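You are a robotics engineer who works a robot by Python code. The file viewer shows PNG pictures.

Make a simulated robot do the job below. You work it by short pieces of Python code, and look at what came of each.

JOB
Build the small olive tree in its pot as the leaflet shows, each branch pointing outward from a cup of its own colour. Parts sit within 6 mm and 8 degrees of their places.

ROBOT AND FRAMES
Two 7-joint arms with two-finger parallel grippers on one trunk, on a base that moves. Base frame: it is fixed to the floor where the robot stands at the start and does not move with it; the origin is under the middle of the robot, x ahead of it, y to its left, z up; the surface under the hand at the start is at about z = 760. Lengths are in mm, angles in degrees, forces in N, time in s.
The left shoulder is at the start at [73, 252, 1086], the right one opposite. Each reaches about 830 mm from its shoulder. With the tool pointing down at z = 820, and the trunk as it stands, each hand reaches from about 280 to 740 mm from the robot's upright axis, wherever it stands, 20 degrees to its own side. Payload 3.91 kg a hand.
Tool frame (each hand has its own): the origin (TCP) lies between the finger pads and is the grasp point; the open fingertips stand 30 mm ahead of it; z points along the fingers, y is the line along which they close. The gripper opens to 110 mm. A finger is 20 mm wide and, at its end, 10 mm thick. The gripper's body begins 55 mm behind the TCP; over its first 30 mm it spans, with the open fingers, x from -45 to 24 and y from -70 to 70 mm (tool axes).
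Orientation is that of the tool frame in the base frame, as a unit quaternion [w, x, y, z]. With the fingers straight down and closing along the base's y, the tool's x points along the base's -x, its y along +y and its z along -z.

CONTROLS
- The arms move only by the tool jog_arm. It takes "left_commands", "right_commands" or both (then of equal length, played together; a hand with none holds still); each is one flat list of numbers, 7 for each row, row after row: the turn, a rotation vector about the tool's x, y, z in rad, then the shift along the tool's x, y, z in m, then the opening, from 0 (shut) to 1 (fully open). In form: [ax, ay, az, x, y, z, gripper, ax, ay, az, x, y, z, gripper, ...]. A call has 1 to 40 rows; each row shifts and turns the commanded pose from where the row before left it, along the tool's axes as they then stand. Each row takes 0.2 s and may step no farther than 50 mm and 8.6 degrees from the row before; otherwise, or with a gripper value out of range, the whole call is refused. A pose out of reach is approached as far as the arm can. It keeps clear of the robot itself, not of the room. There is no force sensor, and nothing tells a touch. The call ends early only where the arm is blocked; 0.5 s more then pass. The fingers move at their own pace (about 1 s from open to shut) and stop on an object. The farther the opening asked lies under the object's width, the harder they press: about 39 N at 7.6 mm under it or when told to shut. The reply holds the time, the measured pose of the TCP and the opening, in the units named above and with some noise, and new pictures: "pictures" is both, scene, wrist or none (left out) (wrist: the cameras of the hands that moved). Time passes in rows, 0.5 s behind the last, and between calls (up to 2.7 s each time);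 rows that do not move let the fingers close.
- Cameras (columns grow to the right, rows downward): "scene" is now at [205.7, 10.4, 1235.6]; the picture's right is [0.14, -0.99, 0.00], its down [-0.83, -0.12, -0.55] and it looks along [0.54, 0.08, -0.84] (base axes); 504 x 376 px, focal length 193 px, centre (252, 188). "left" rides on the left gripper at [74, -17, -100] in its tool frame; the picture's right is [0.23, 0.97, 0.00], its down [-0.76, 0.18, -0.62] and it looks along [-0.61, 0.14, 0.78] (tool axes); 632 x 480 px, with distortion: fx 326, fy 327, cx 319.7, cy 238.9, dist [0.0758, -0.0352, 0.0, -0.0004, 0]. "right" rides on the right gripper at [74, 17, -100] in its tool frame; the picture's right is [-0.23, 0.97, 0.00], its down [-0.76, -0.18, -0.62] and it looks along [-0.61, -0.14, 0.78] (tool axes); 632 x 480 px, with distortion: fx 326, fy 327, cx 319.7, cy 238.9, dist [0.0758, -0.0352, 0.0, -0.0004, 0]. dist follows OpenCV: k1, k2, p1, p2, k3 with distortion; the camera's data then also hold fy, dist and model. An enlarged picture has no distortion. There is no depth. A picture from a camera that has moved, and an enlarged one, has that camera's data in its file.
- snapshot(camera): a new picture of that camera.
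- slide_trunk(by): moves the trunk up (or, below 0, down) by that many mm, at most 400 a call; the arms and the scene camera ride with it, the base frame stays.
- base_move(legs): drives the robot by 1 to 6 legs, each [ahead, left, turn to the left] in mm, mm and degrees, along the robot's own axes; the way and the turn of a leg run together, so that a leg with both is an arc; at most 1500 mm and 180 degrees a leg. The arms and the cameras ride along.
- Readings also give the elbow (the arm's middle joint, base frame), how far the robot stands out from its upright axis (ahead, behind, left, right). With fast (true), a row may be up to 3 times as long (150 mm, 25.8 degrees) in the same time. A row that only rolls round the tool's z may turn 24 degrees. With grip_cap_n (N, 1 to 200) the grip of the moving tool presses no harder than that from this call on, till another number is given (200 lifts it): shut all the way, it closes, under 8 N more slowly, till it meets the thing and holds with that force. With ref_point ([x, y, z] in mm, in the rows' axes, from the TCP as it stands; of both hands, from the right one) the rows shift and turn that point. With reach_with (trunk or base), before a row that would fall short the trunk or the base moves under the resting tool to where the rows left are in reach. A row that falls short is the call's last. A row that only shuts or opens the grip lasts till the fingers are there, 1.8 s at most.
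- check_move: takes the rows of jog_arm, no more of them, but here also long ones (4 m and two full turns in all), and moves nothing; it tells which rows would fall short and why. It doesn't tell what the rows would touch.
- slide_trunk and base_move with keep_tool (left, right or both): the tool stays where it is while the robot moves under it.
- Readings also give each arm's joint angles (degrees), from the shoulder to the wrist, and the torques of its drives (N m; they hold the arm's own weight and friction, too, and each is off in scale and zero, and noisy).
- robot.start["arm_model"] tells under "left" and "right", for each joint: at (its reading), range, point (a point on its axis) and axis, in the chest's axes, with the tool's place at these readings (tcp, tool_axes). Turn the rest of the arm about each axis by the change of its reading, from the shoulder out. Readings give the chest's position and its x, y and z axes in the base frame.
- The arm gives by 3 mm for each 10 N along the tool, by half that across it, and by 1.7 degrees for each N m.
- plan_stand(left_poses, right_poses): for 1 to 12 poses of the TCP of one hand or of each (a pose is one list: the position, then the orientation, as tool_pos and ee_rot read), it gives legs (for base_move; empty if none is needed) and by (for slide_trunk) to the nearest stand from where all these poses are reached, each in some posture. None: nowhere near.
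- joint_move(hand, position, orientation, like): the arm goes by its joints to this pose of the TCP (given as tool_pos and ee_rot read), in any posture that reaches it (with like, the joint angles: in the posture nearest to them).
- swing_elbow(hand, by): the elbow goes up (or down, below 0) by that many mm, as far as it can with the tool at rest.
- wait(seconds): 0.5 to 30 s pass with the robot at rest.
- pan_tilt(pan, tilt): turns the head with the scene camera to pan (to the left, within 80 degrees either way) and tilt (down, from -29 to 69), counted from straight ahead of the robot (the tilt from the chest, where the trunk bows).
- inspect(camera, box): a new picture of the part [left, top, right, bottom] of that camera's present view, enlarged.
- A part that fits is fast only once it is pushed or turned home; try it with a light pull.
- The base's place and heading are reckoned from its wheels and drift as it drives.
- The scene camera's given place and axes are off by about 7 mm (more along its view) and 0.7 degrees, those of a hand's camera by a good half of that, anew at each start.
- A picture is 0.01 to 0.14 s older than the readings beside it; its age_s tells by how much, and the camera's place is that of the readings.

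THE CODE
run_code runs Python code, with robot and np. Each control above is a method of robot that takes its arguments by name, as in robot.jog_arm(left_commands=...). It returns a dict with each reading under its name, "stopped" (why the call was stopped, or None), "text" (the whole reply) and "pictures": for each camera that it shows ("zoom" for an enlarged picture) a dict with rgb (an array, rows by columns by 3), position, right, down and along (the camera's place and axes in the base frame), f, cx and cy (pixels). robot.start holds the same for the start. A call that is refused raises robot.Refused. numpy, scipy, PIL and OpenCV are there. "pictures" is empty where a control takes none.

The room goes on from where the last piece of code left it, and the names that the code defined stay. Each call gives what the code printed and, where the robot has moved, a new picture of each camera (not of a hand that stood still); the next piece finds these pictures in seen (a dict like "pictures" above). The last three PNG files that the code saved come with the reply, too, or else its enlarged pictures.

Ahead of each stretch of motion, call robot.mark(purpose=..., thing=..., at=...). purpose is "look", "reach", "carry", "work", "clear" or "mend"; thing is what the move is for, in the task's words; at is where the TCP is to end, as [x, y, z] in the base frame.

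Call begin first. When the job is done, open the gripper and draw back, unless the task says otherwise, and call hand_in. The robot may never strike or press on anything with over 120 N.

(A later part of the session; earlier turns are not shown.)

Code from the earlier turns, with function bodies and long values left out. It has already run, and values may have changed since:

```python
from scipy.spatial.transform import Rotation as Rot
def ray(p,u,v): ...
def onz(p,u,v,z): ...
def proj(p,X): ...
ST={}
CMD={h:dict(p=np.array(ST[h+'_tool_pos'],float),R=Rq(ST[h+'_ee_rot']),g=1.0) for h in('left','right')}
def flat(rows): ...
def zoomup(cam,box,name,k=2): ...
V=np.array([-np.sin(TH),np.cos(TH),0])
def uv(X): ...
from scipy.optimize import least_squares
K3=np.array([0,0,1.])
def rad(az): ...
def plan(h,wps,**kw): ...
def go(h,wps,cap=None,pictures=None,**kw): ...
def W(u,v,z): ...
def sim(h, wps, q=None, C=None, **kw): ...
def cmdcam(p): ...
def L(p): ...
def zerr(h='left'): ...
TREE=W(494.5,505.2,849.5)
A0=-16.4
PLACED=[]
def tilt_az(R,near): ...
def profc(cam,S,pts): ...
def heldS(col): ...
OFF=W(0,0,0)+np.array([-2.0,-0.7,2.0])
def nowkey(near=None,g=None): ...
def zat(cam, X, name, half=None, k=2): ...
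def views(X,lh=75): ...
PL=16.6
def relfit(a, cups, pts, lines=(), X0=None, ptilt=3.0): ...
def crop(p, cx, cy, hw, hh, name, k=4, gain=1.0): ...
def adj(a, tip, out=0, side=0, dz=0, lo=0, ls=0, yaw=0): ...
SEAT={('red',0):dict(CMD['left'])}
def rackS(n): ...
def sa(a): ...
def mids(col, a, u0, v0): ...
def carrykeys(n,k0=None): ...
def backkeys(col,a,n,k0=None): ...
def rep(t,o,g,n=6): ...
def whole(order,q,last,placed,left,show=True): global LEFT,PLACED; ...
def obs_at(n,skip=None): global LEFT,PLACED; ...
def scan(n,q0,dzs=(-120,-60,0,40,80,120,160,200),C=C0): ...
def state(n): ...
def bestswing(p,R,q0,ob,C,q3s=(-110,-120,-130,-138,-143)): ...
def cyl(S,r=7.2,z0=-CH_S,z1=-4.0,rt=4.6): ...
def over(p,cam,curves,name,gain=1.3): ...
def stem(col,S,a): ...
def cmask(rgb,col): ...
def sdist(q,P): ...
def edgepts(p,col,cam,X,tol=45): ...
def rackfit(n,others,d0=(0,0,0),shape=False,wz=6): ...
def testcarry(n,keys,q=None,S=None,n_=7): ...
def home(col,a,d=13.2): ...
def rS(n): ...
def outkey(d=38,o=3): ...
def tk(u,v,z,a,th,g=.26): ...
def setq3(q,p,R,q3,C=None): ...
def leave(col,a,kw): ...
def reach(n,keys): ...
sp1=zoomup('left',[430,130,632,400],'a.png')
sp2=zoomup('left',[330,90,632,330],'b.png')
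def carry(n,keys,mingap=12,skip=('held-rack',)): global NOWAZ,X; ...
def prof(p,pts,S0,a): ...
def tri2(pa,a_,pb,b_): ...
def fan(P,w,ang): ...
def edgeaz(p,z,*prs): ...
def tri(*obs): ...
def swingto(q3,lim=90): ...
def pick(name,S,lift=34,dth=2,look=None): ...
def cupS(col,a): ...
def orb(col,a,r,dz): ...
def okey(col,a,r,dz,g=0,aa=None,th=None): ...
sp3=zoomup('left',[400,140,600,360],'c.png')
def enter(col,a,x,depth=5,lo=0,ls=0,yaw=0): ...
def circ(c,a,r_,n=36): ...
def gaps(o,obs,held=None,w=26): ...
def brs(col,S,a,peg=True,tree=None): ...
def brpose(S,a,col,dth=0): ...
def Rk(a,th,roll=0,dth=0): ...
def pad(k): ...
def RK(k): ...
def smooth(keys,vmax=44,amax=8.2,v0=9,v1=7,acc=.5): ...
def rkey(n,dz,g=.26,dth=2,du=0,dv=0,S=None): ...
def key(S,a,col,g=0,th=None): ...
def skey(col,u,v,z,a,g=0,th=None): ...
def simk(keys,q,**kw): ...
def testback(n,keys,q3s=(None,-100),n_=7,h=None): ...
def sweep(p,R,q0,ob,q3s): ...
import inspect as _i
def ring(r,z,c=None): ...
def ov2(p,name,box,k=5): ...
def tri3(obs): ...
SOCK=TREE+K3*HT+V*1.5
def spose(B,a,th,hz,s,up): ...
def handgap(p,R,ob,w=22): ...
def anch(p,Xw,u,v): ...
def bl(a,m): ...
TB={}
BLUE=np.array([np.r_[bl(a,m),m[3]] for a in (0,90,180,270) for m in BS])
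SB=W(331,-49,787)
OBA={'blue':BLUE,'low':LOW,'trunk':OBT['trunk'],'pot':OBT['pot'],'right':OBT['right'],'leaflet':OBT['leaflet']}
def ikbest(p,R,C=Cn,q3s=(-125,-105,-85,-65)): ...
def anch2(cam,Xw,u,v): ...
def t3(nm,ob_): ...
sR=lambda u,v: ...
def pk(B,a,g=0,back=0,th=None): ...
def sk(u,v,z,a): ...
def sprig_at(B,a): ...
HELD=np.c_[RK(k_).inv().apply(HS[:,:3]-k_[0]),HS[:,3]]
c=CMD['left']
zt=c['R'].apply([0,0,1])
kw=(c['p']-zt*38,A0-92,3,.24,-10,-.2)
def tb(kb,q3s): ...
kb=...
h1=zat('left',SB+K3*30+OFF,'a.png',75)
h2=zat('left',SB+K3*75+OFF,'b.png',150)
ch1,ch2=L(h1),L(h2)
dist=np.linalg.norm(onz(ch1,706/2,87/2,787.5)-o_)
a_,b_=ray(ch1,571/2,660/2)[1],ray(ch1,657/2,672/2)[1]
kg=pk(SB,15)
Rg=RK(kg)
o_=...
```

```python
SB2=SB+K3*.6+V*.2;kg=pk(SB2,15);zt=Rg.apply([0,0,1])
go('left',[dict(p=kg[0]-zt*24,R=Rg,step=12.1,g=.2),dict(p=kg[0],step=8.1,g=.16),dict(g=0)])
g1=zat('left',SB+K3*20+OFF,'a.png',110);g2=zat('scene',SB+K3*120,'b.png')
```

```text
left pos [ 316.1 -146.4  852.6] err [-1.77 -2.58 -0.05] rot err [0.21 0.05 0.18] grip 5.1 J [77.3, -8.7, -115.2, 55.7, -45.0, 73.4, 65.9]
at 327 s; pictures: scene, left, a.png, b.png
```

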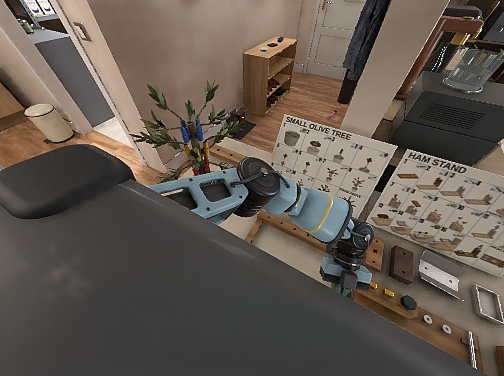

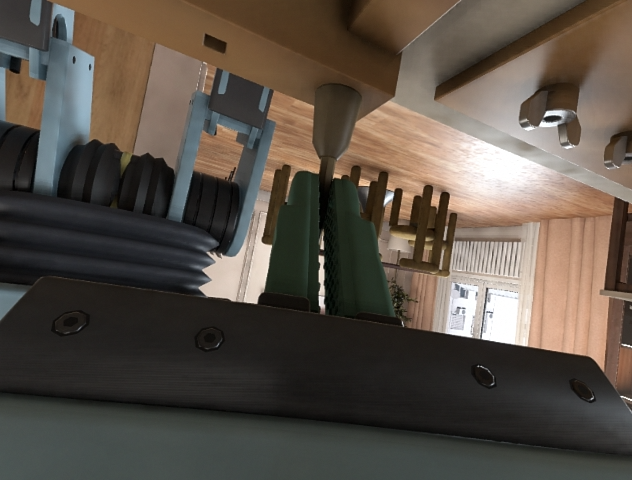

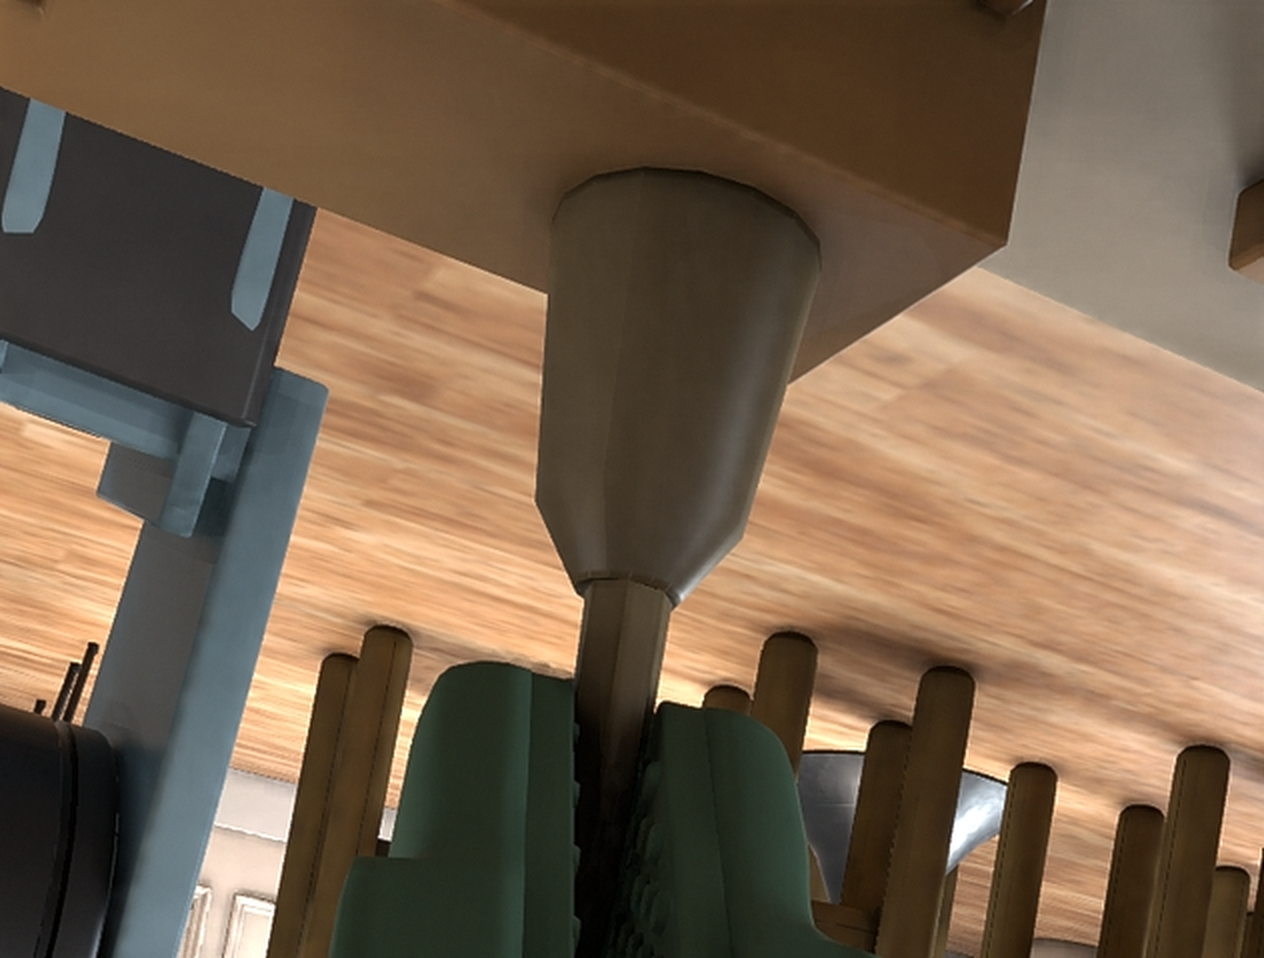

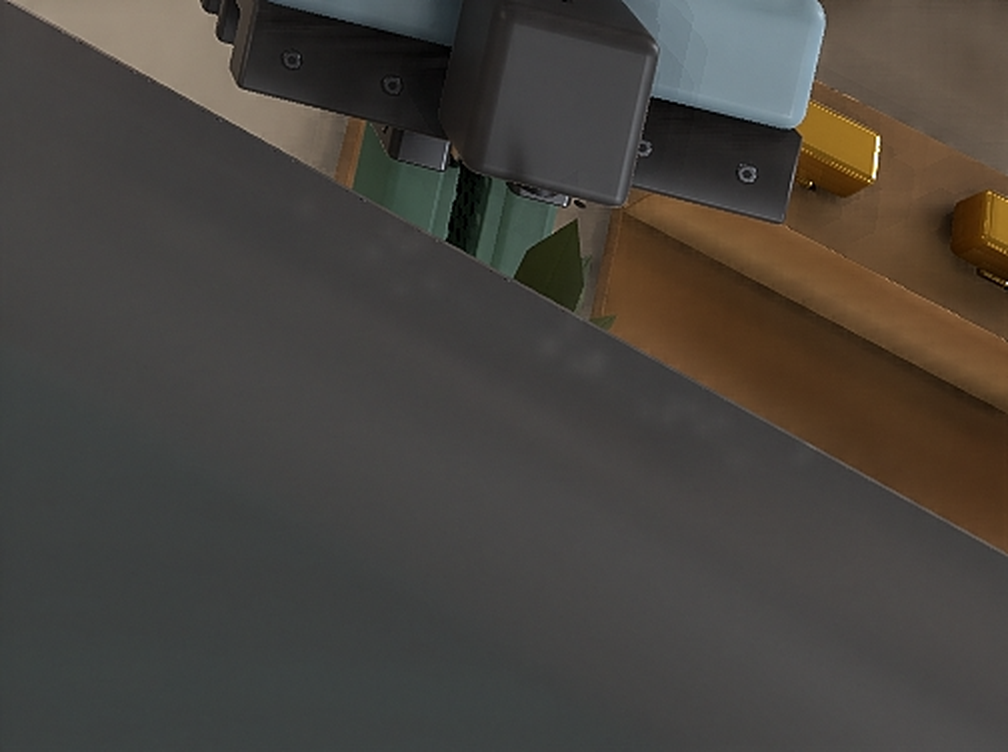

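```python
robot.mark(purpose='carry',thing='top sprig',at=list(map(float,pk(SOCK,103)[0])))
go('left',[dict(p=kg[0]+K3*6,step=3),dict(p=kg[0]+K3*42,step=9.1)])
g3=zoomup('left',[250,10,430,190],'a.png');print(uv(ST['left_elbow']))
```

```text
left pos [ 315.5 -143.1  892.7] err [-2.37  0.72 -1.95] rot err [0.21 0.05 0.18] grip 5.1 J [82.3, -5.8, -113.4, 64.1, -44.1, 72.6, 70.6]
[ 377.88  248.75 1157.9 ]
at 328 s; pictures: scene, left, a.png
```

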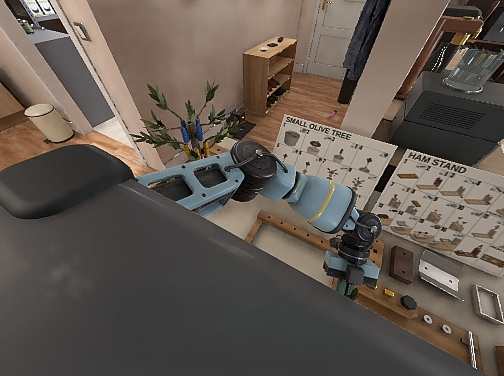

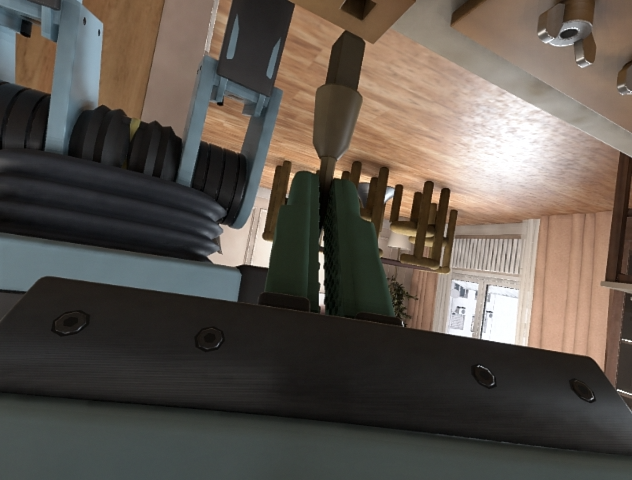

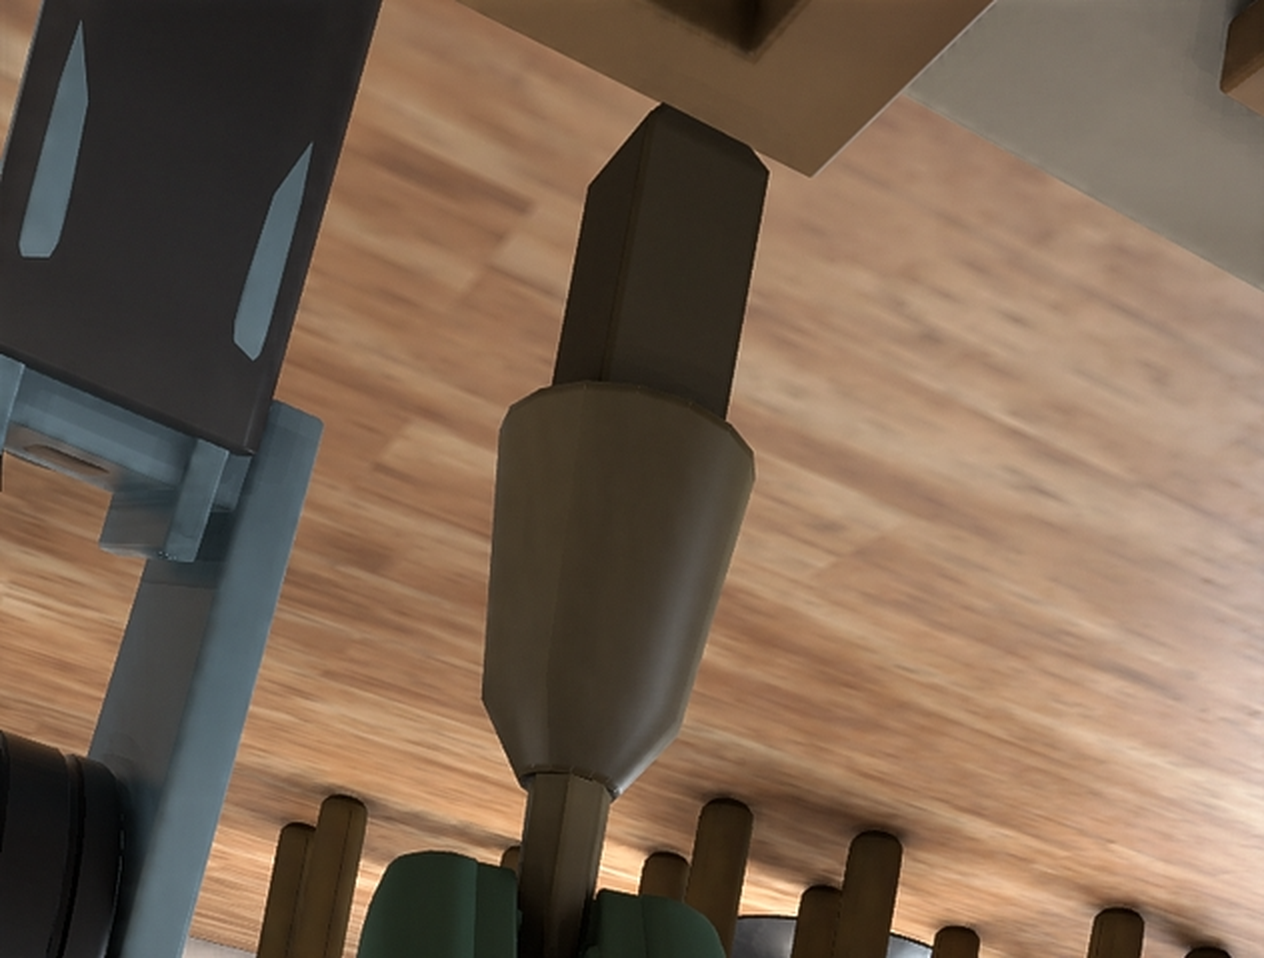

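```python
cg=L(g3);Bn=SB2+K3*42
def f(x):
    B=Bn+x[0]*rad(A0+105)+x[1]*K3;Q=Rot.from_euler('z',A0+x[3],degrees=True);e=[]
    for m,u,v in (((-5.4,5.4,-x[2]),588,188),((5.4,5.4,-x[2]),652,115),((5.4,-5.4,-x[2]),769,174),((0,0,0),626,448),((0,0,30),568,789)):
        e+=list(proj(cg,B+Q.apply(np.array(m)*[x[4],x[4],1]))[0]*2-[u,v])
    return e
r_=least_squares(f,[0,0,24,0,1]);print(r_.x,np.round(r_.fun))
kc=[pk(Bn,15),sk(334,-44,930,16),sk(340,-20,1100,24),sk(355,70,1225,42),sk(385,250,1255,74),sk(420,410,1226,97),sk(468,478,1198,103),pk(SOCK-OFF+K3*44,103)]
wp=smooth(kc);o3=sim('left',wp);rep('carry',o3,gaps(o3[:-2],OBA,HELD,8),8)
print(robot.check_move(left_commands=flat(plan('left',wp)[0]))['text'],len(wp),uv(SOCK-OFF))
```

```text
[ 0.38  1.43 21.8  -1.25  1.  ] [ -1.  -1.  -1.  -0.  -2.   1.   5. -11.  -1.  11.]
carry 25 end [ 128   78 -108   79  -40   88  108] elb [ 159  633 1297] mg 18.0 ik 0.0 held-trunk:18@22 held-rail:19@0 held-blue:23@22 elbow-blue:46@4 fore-blue:55@4 cam-blue:55@22 elbow-low:57@1 upper-low:57@1
every row is in reach 25 [ 496.21  507.95 1127.2 ]
at 328 s; pictures: scene
```

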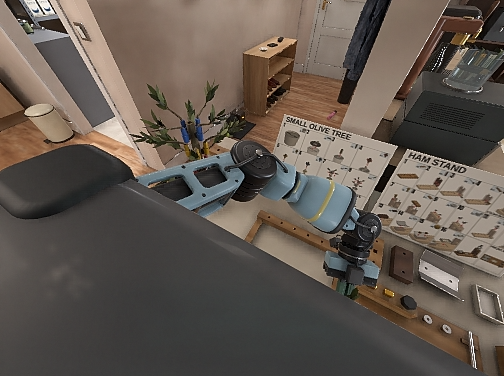

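```python
kc[-1]=pk(SOCK-OFF+K3*42,103.5);kc[-2]=sk(468,478,1197,103)
go('left',smooth(kc));NOWAZ=A0+103.5;print(uv(ST['left_elbow']))
X=SOCK.copy()
va=zoomup('left',[270,0,430,121],'a.png'),zat('scene',X+K3*22,'b.png'),zat('right',X+K3*22,'c.png')
```

```text
left pos [ 621.8  356.4 1234.4] err [-2.03  0.13  0.15] rot err [-0.09  0.1  -0.07] grip 5.1 J [124.7, 78.7, -105.2, 79.6, -41.0, 87.4, 109.2]
[ 156.78  635.4  1295.2 ]
at 334 s; pictures: scene, left, a.png, b.png, c.png
```

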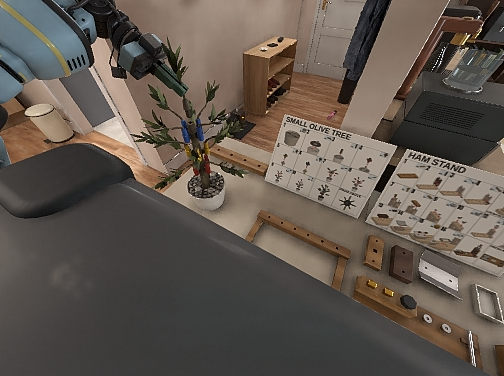

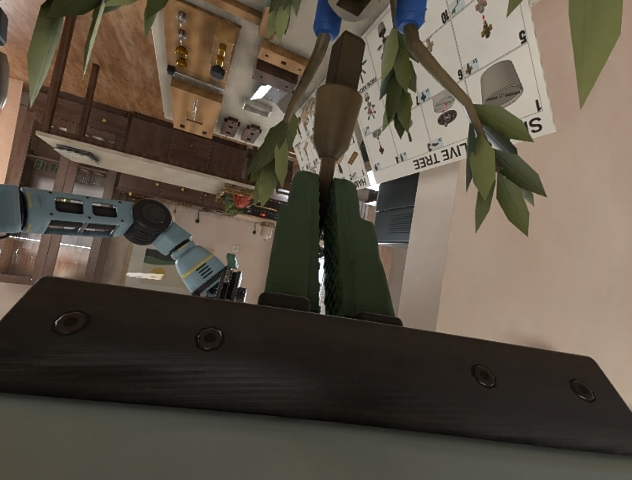

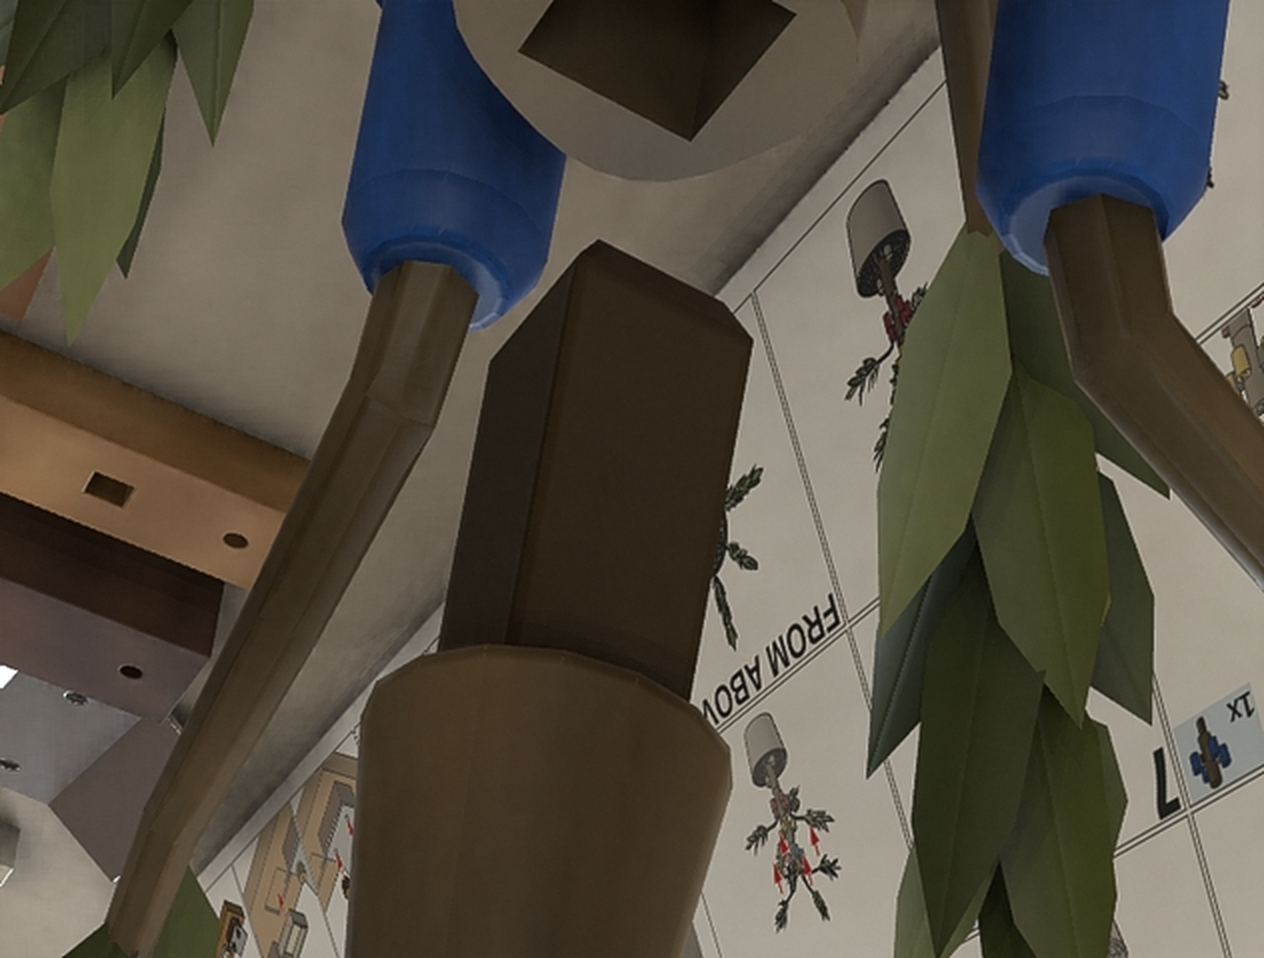

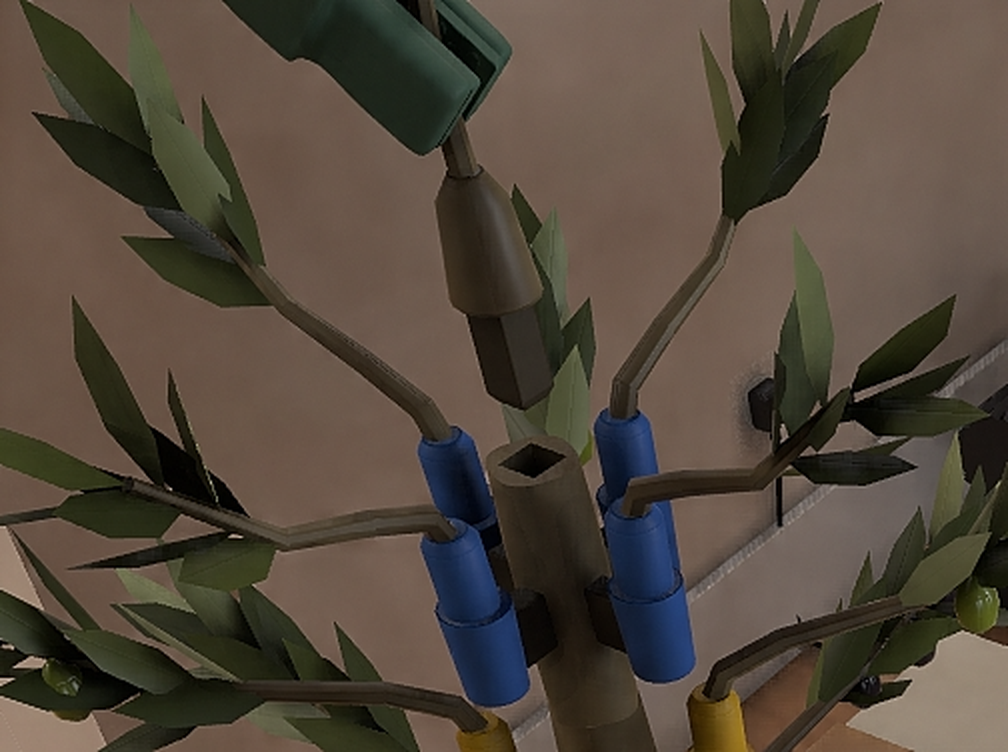

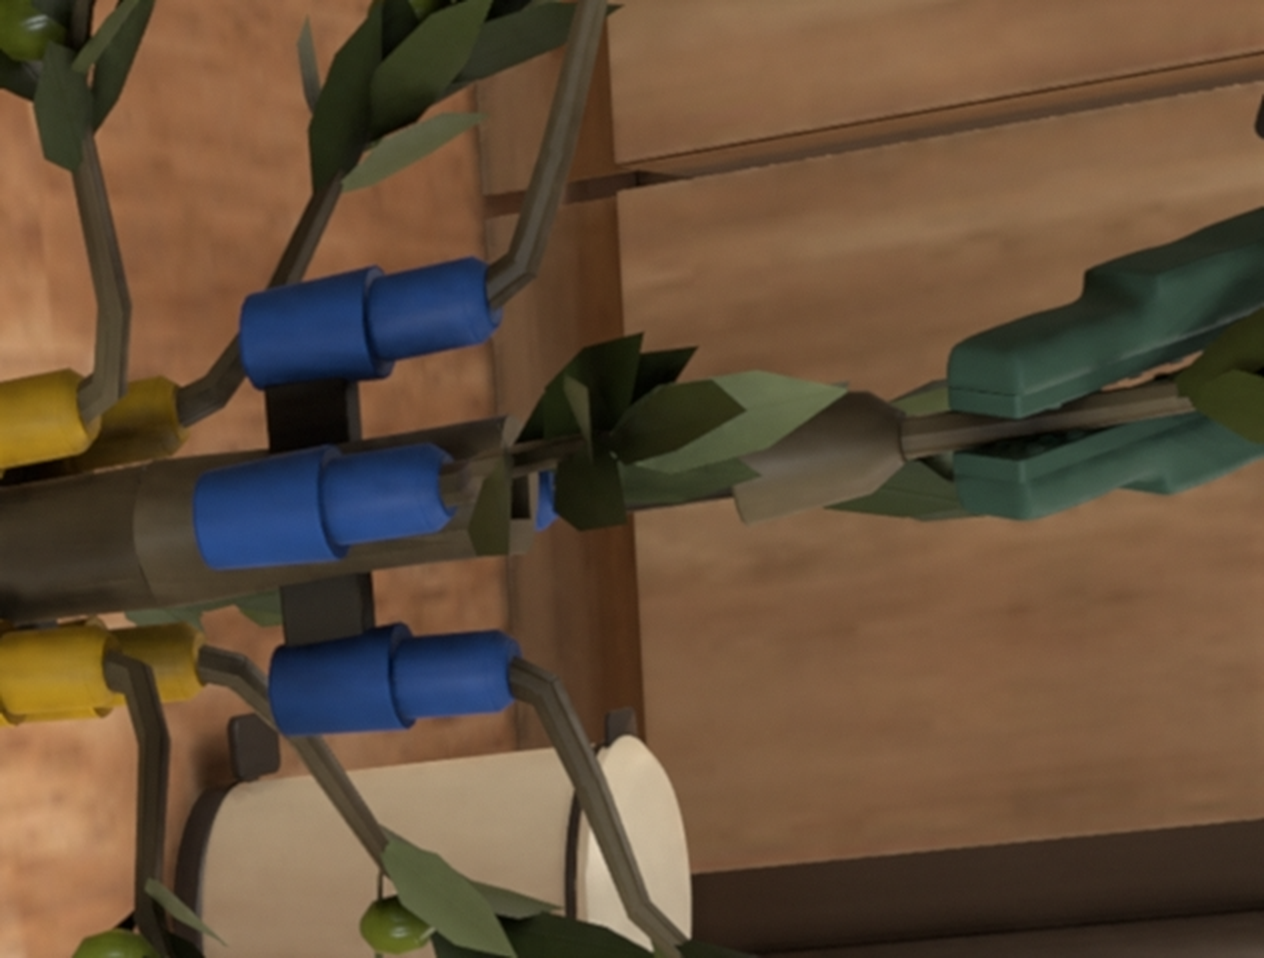

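```python
crop(va[1],530,420,70,80,'a.png',7,1.9);crop(va[1],500,260,80,100,'b.png',5,1.9);crop(va[2],700,470,220,90,'c.png',3,1.7)
```

```text
at 334 s; pictures: a.png, b.png, c.png
```

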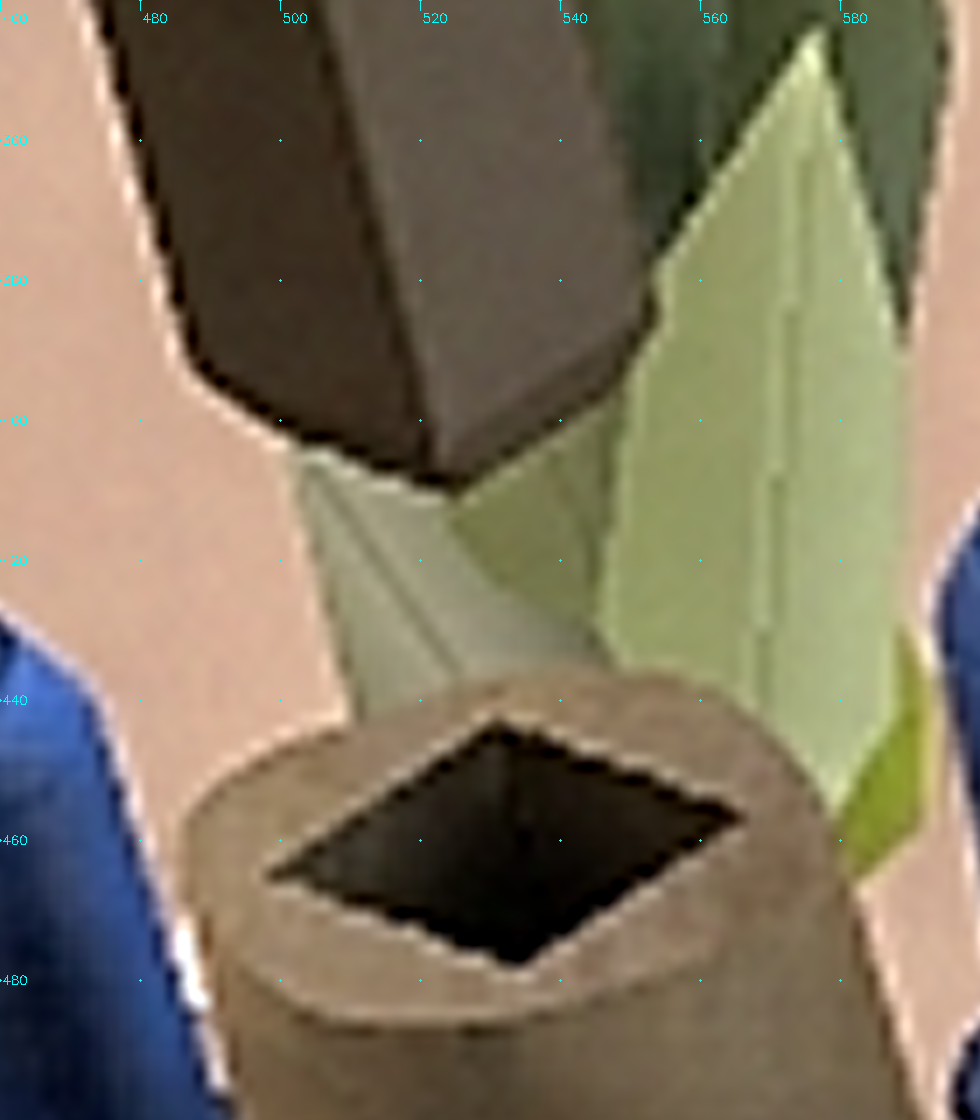

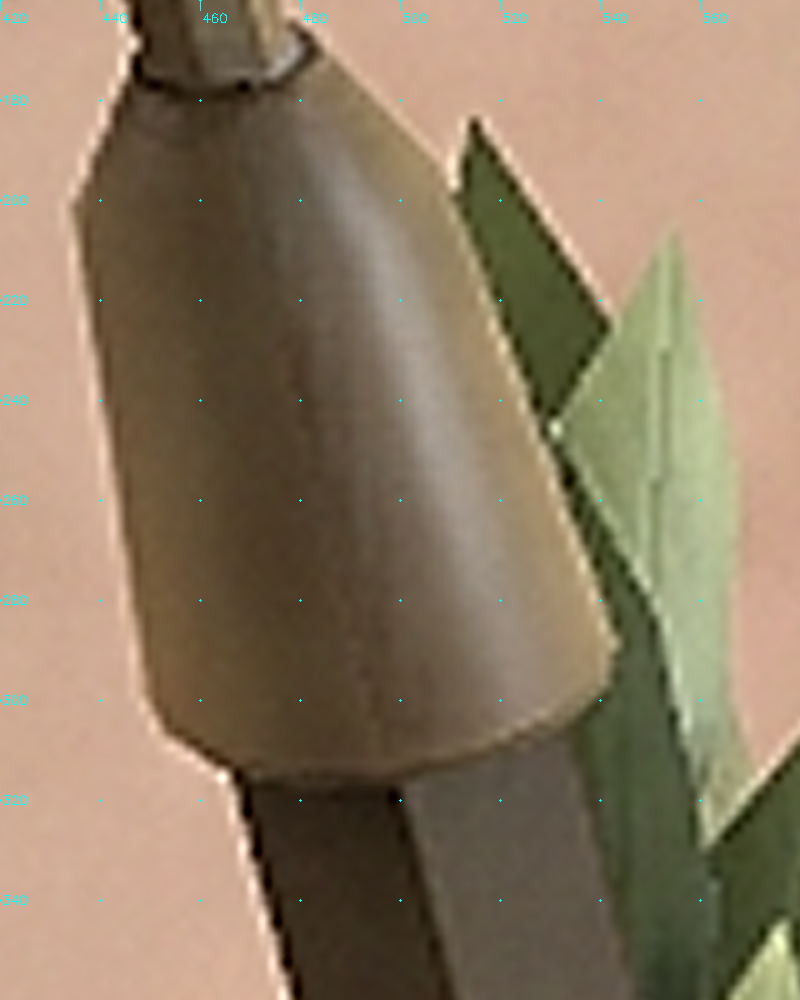

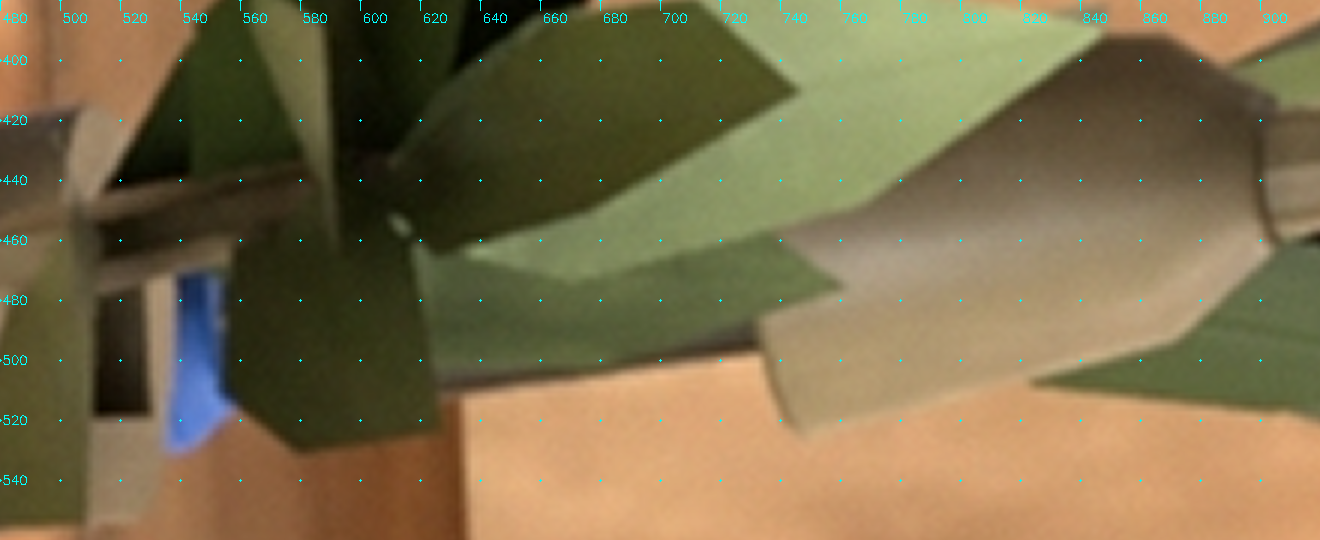

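```python
PL0=PL;PL=22.5;w=5.3
A_,B_=onz(L(va[0]),519/2,51/2,X[2]),onz(L(va[0]),797/2,14/2,X[2]);hc=proj(L(va[0]),(A_+B_)/2)[0]*2;print(hc,np.linalg.norm(A_-B_)/2**.5)
x,H=relfit(A0-2,[(va[0],*hc),(va[1],532.4,460.9),(va[2],519.5,483.5)],
 [(va[0],(-w,-w,-PL),490,362),(va[0],(-w,w,-PL),575,258),(va[0],(w,w,-PL),752,340),
  (va[1],(-w,w,-PL),486.5,391),(va[1],(-w,-w,-PL),522,404.5),(va[1],(w,-w,-PL),554,383.5)],
 [(va[0],570,640),(va[0],519,940),(va[1],502,320),(va[1],464,171),(va[1],472,198),(va[1],496.5,296),(va[2],905,438),(va[2],870.5,443),(va[2],728,464.5),(va[2],628,478)],X0=X)
PL=PL0
edgeaz(va[1],X[2],((497.5,465.5),(531,442.5)),((534,479),(567,456.5)),((534,479),(497.5,465.5)),((567,456.5),(531,442.5)))
edgeaz(va[0],X[2],((519,51),(691,141)),((691,141),(797,14)))
edgeaz(va[0],X[2]+x[2],((575,258),(752,340)),((490,362),(575,258)))
print(uv(CMD['left']['p']),uv(ST['left_tool_pos']))
```

```text
[655.15  32.88] 11.582357812750583
cup [ 494.56  506.8  1129.8 ] | peg out 1.40 side -0.47 up 18.26 | lean out 0.1 side 0.2 yaw 1.2 sd [0.07 0.12 0.09 0.14 0.3  0.68] res [ 1.9  0.9  1.9  0.6 -1.3  0.3  0.6  1.5 -0.3  0.5 -1.5  1.   0.2  0.7  0.2  0.3 -0.8 -0.3  0.9  0.6 -1.3 -1.1]
len 11.9 az 359.2 | len 11.6 az 358.3 | len 11.5 az 89.0 | len 11.7 az 87.5 | 
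len 11.6 az 358.7 | len 11.6 az 88.7 | 
len 11.0 az 0.5 | len 10.5 az 88.8 | 
[ 492.41  523.09 1234.25] [ 490.43  522.62 1234.4 ]
at 334 s; pictures: none, as the robot has not moved
```

```python
tip=SOCK+K3*x[2]-OFF
p1,R1=adj(A0-2,tip,-1.4,1.0,-(x[2]-7),lo=0,ls=0,yaw=-.5)
go('left',[dict(p=p1,R=R1,step=6),dict(p=p1-K3*12,step=4)]);print('zerr',zerr())
vb=zoomup('left',[270,0,430,121],'a.png'),zat('scene',X+K3*22,'b.png'),zat('scene',X+K3*70+rad(A0+103)*60,'c.png',62)
```

```text
left pos [ 619.5  357.  1210. ] err [-3.45 -0.65 -1.  ] rot err [-0.09  0.1   0.43] grip 5.1 J [122.2, 79.9, -105.8, 81.1, -41.2, 84.9, 107.2]
zerr -0.9956493377369497
at 335 s; pictures: scene, left, a.png, b.png, c.png
```

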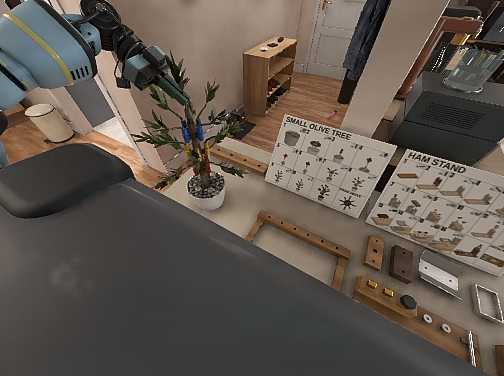

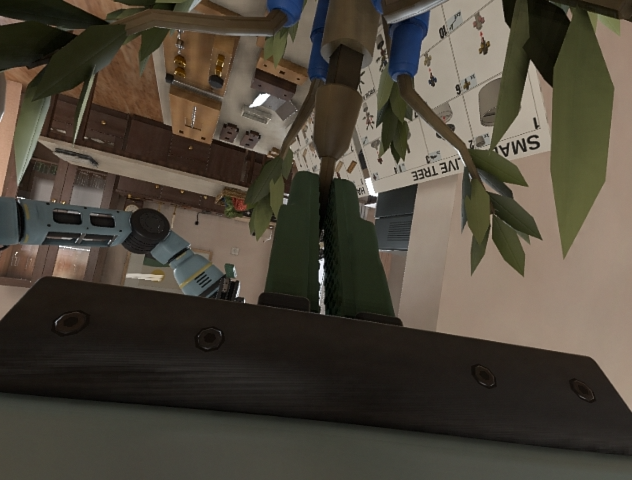

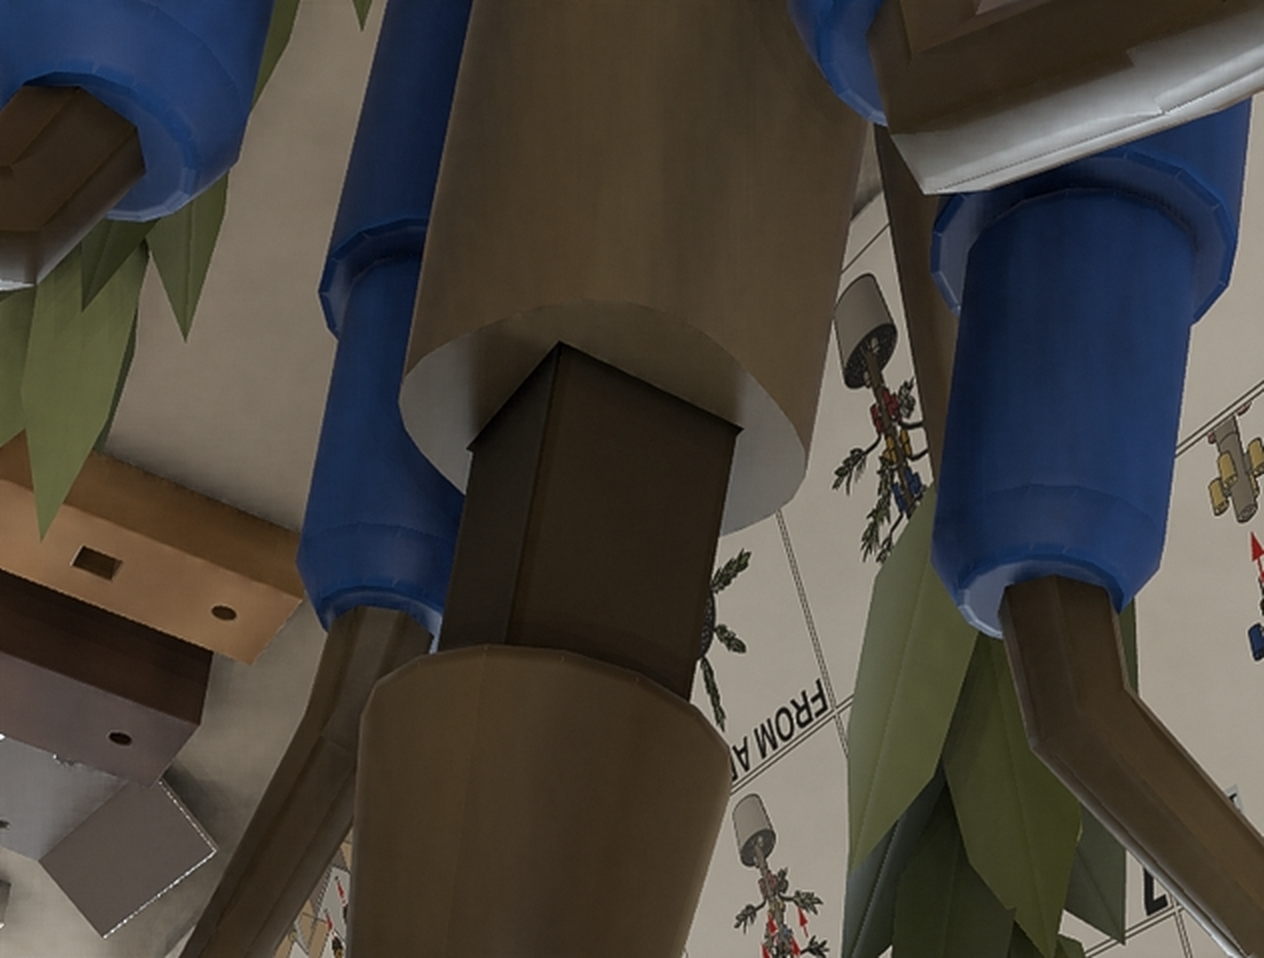

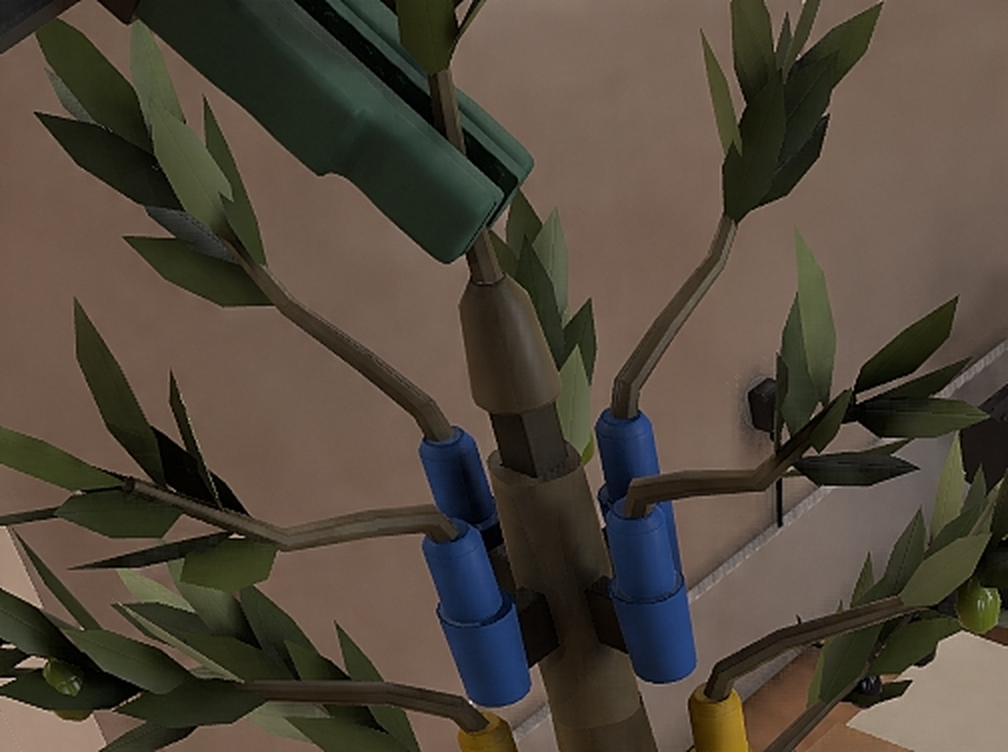

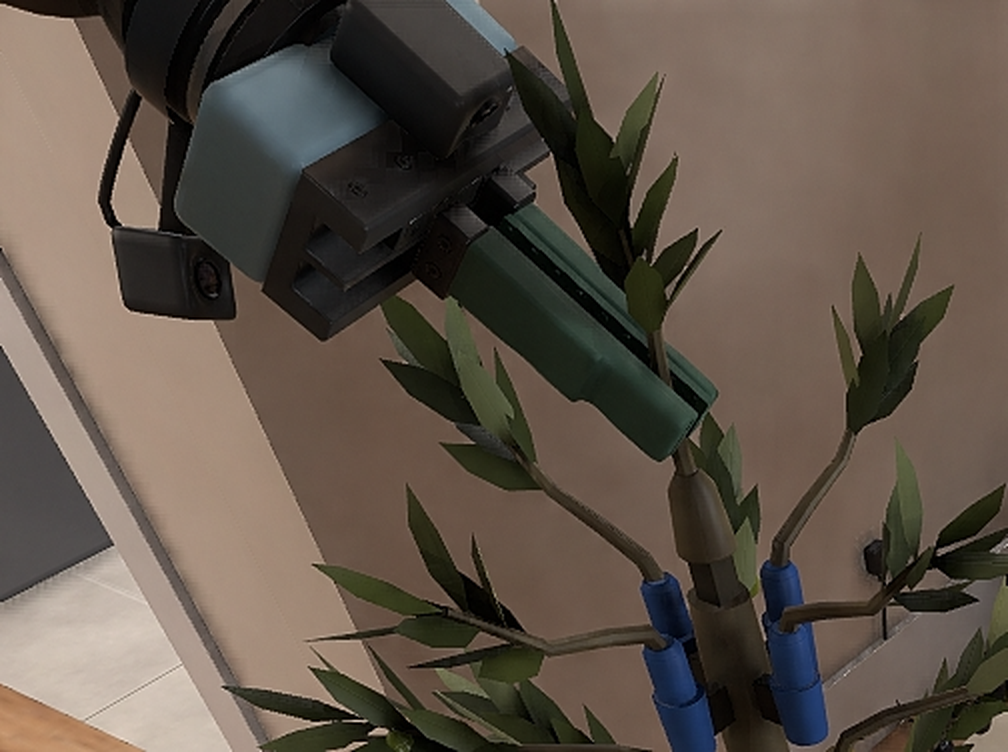

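```python
pl=zoomup('left',[470,150,630,271],'a.png');cl=L(pl)
c=CMD['left']
for nm,m in (('T1',TB['T1']),('T2',TB['T2'])):
    Xw=bl(90,m);print(nm,proj(cl,Xw-OFF)[0]*2,proj(L(vb[2]),Xw)[0]*2,'tool now',np.round(c['R'].inv().apply(Xw-OFF-c['p']),1),'seated',np.round(c['R'].inv().apply(Xw-OFF-c['p']+K3*17.5),1))
print(handgap(c['p']+OFF-K3*17.5,c['R'],{'blue':BLUE}))
```

```text
T1 [732.68 706.81] [452.05 288.34] tool now [ 49.7  28.  -54.5] seated [ 36.7  28.  -66.2]
T2 [173.62 -58.77] [463.02 352.73] tool now [ 57.9  16.6 -40. ] seated [ 44.9  16.6 -51.7]
{'body-blue': 11, 'cam-blue': 22, 'fing-blue': 26}
at 335 s; pictures: a.png
```

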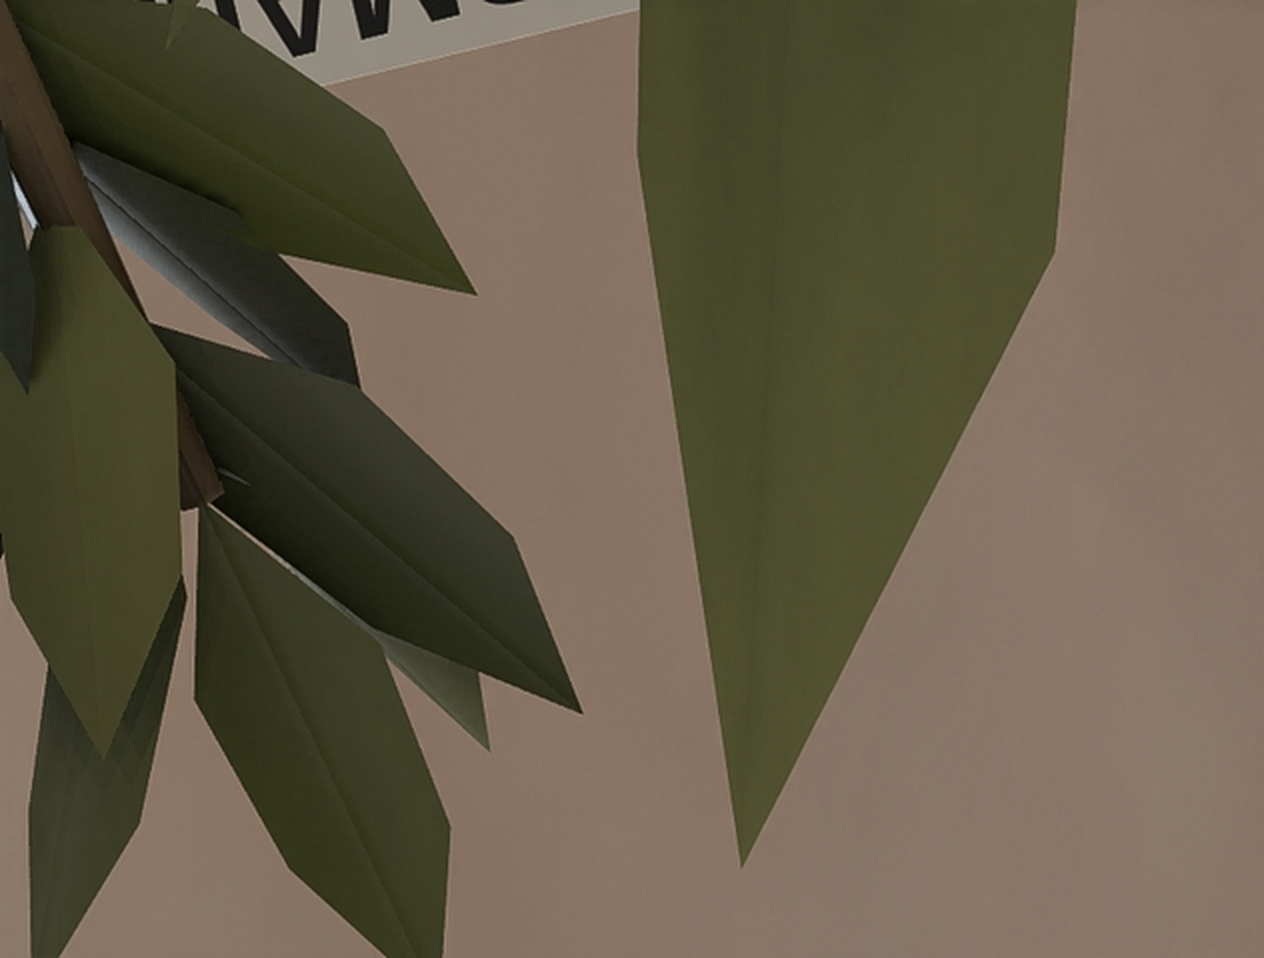

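```python
c=CMD['left'];z0=zerr();p0=c['p']+V*.2
go('left',[dict(p=p0-K3*14.5,step=4.9),dict(p=p0-K3*18.4,step=4)]);print('zerr',z0,zerr());SEAT['sprig']=dict(CMD['left'])
vc=zoomup('left',[270,0,430,121],'a.png'),zat('scene',X+K3*22,'b.png'),zat('right',X+K3*22,'c.png')
```

```text
left pos [ 619.9  358.  1193.1] err [-3.11  0.16  0.5 ] rot err [-0.19  0.14  0.32] grip 5.1 J [120.1, 80.6, -106.3, 81.7, -41.0, 83.2, 105.2]
zerr -0.9956493377369497 0.5043506622630503
at 336 s; pictures: scene, left, a.png, b.png, c.png
```

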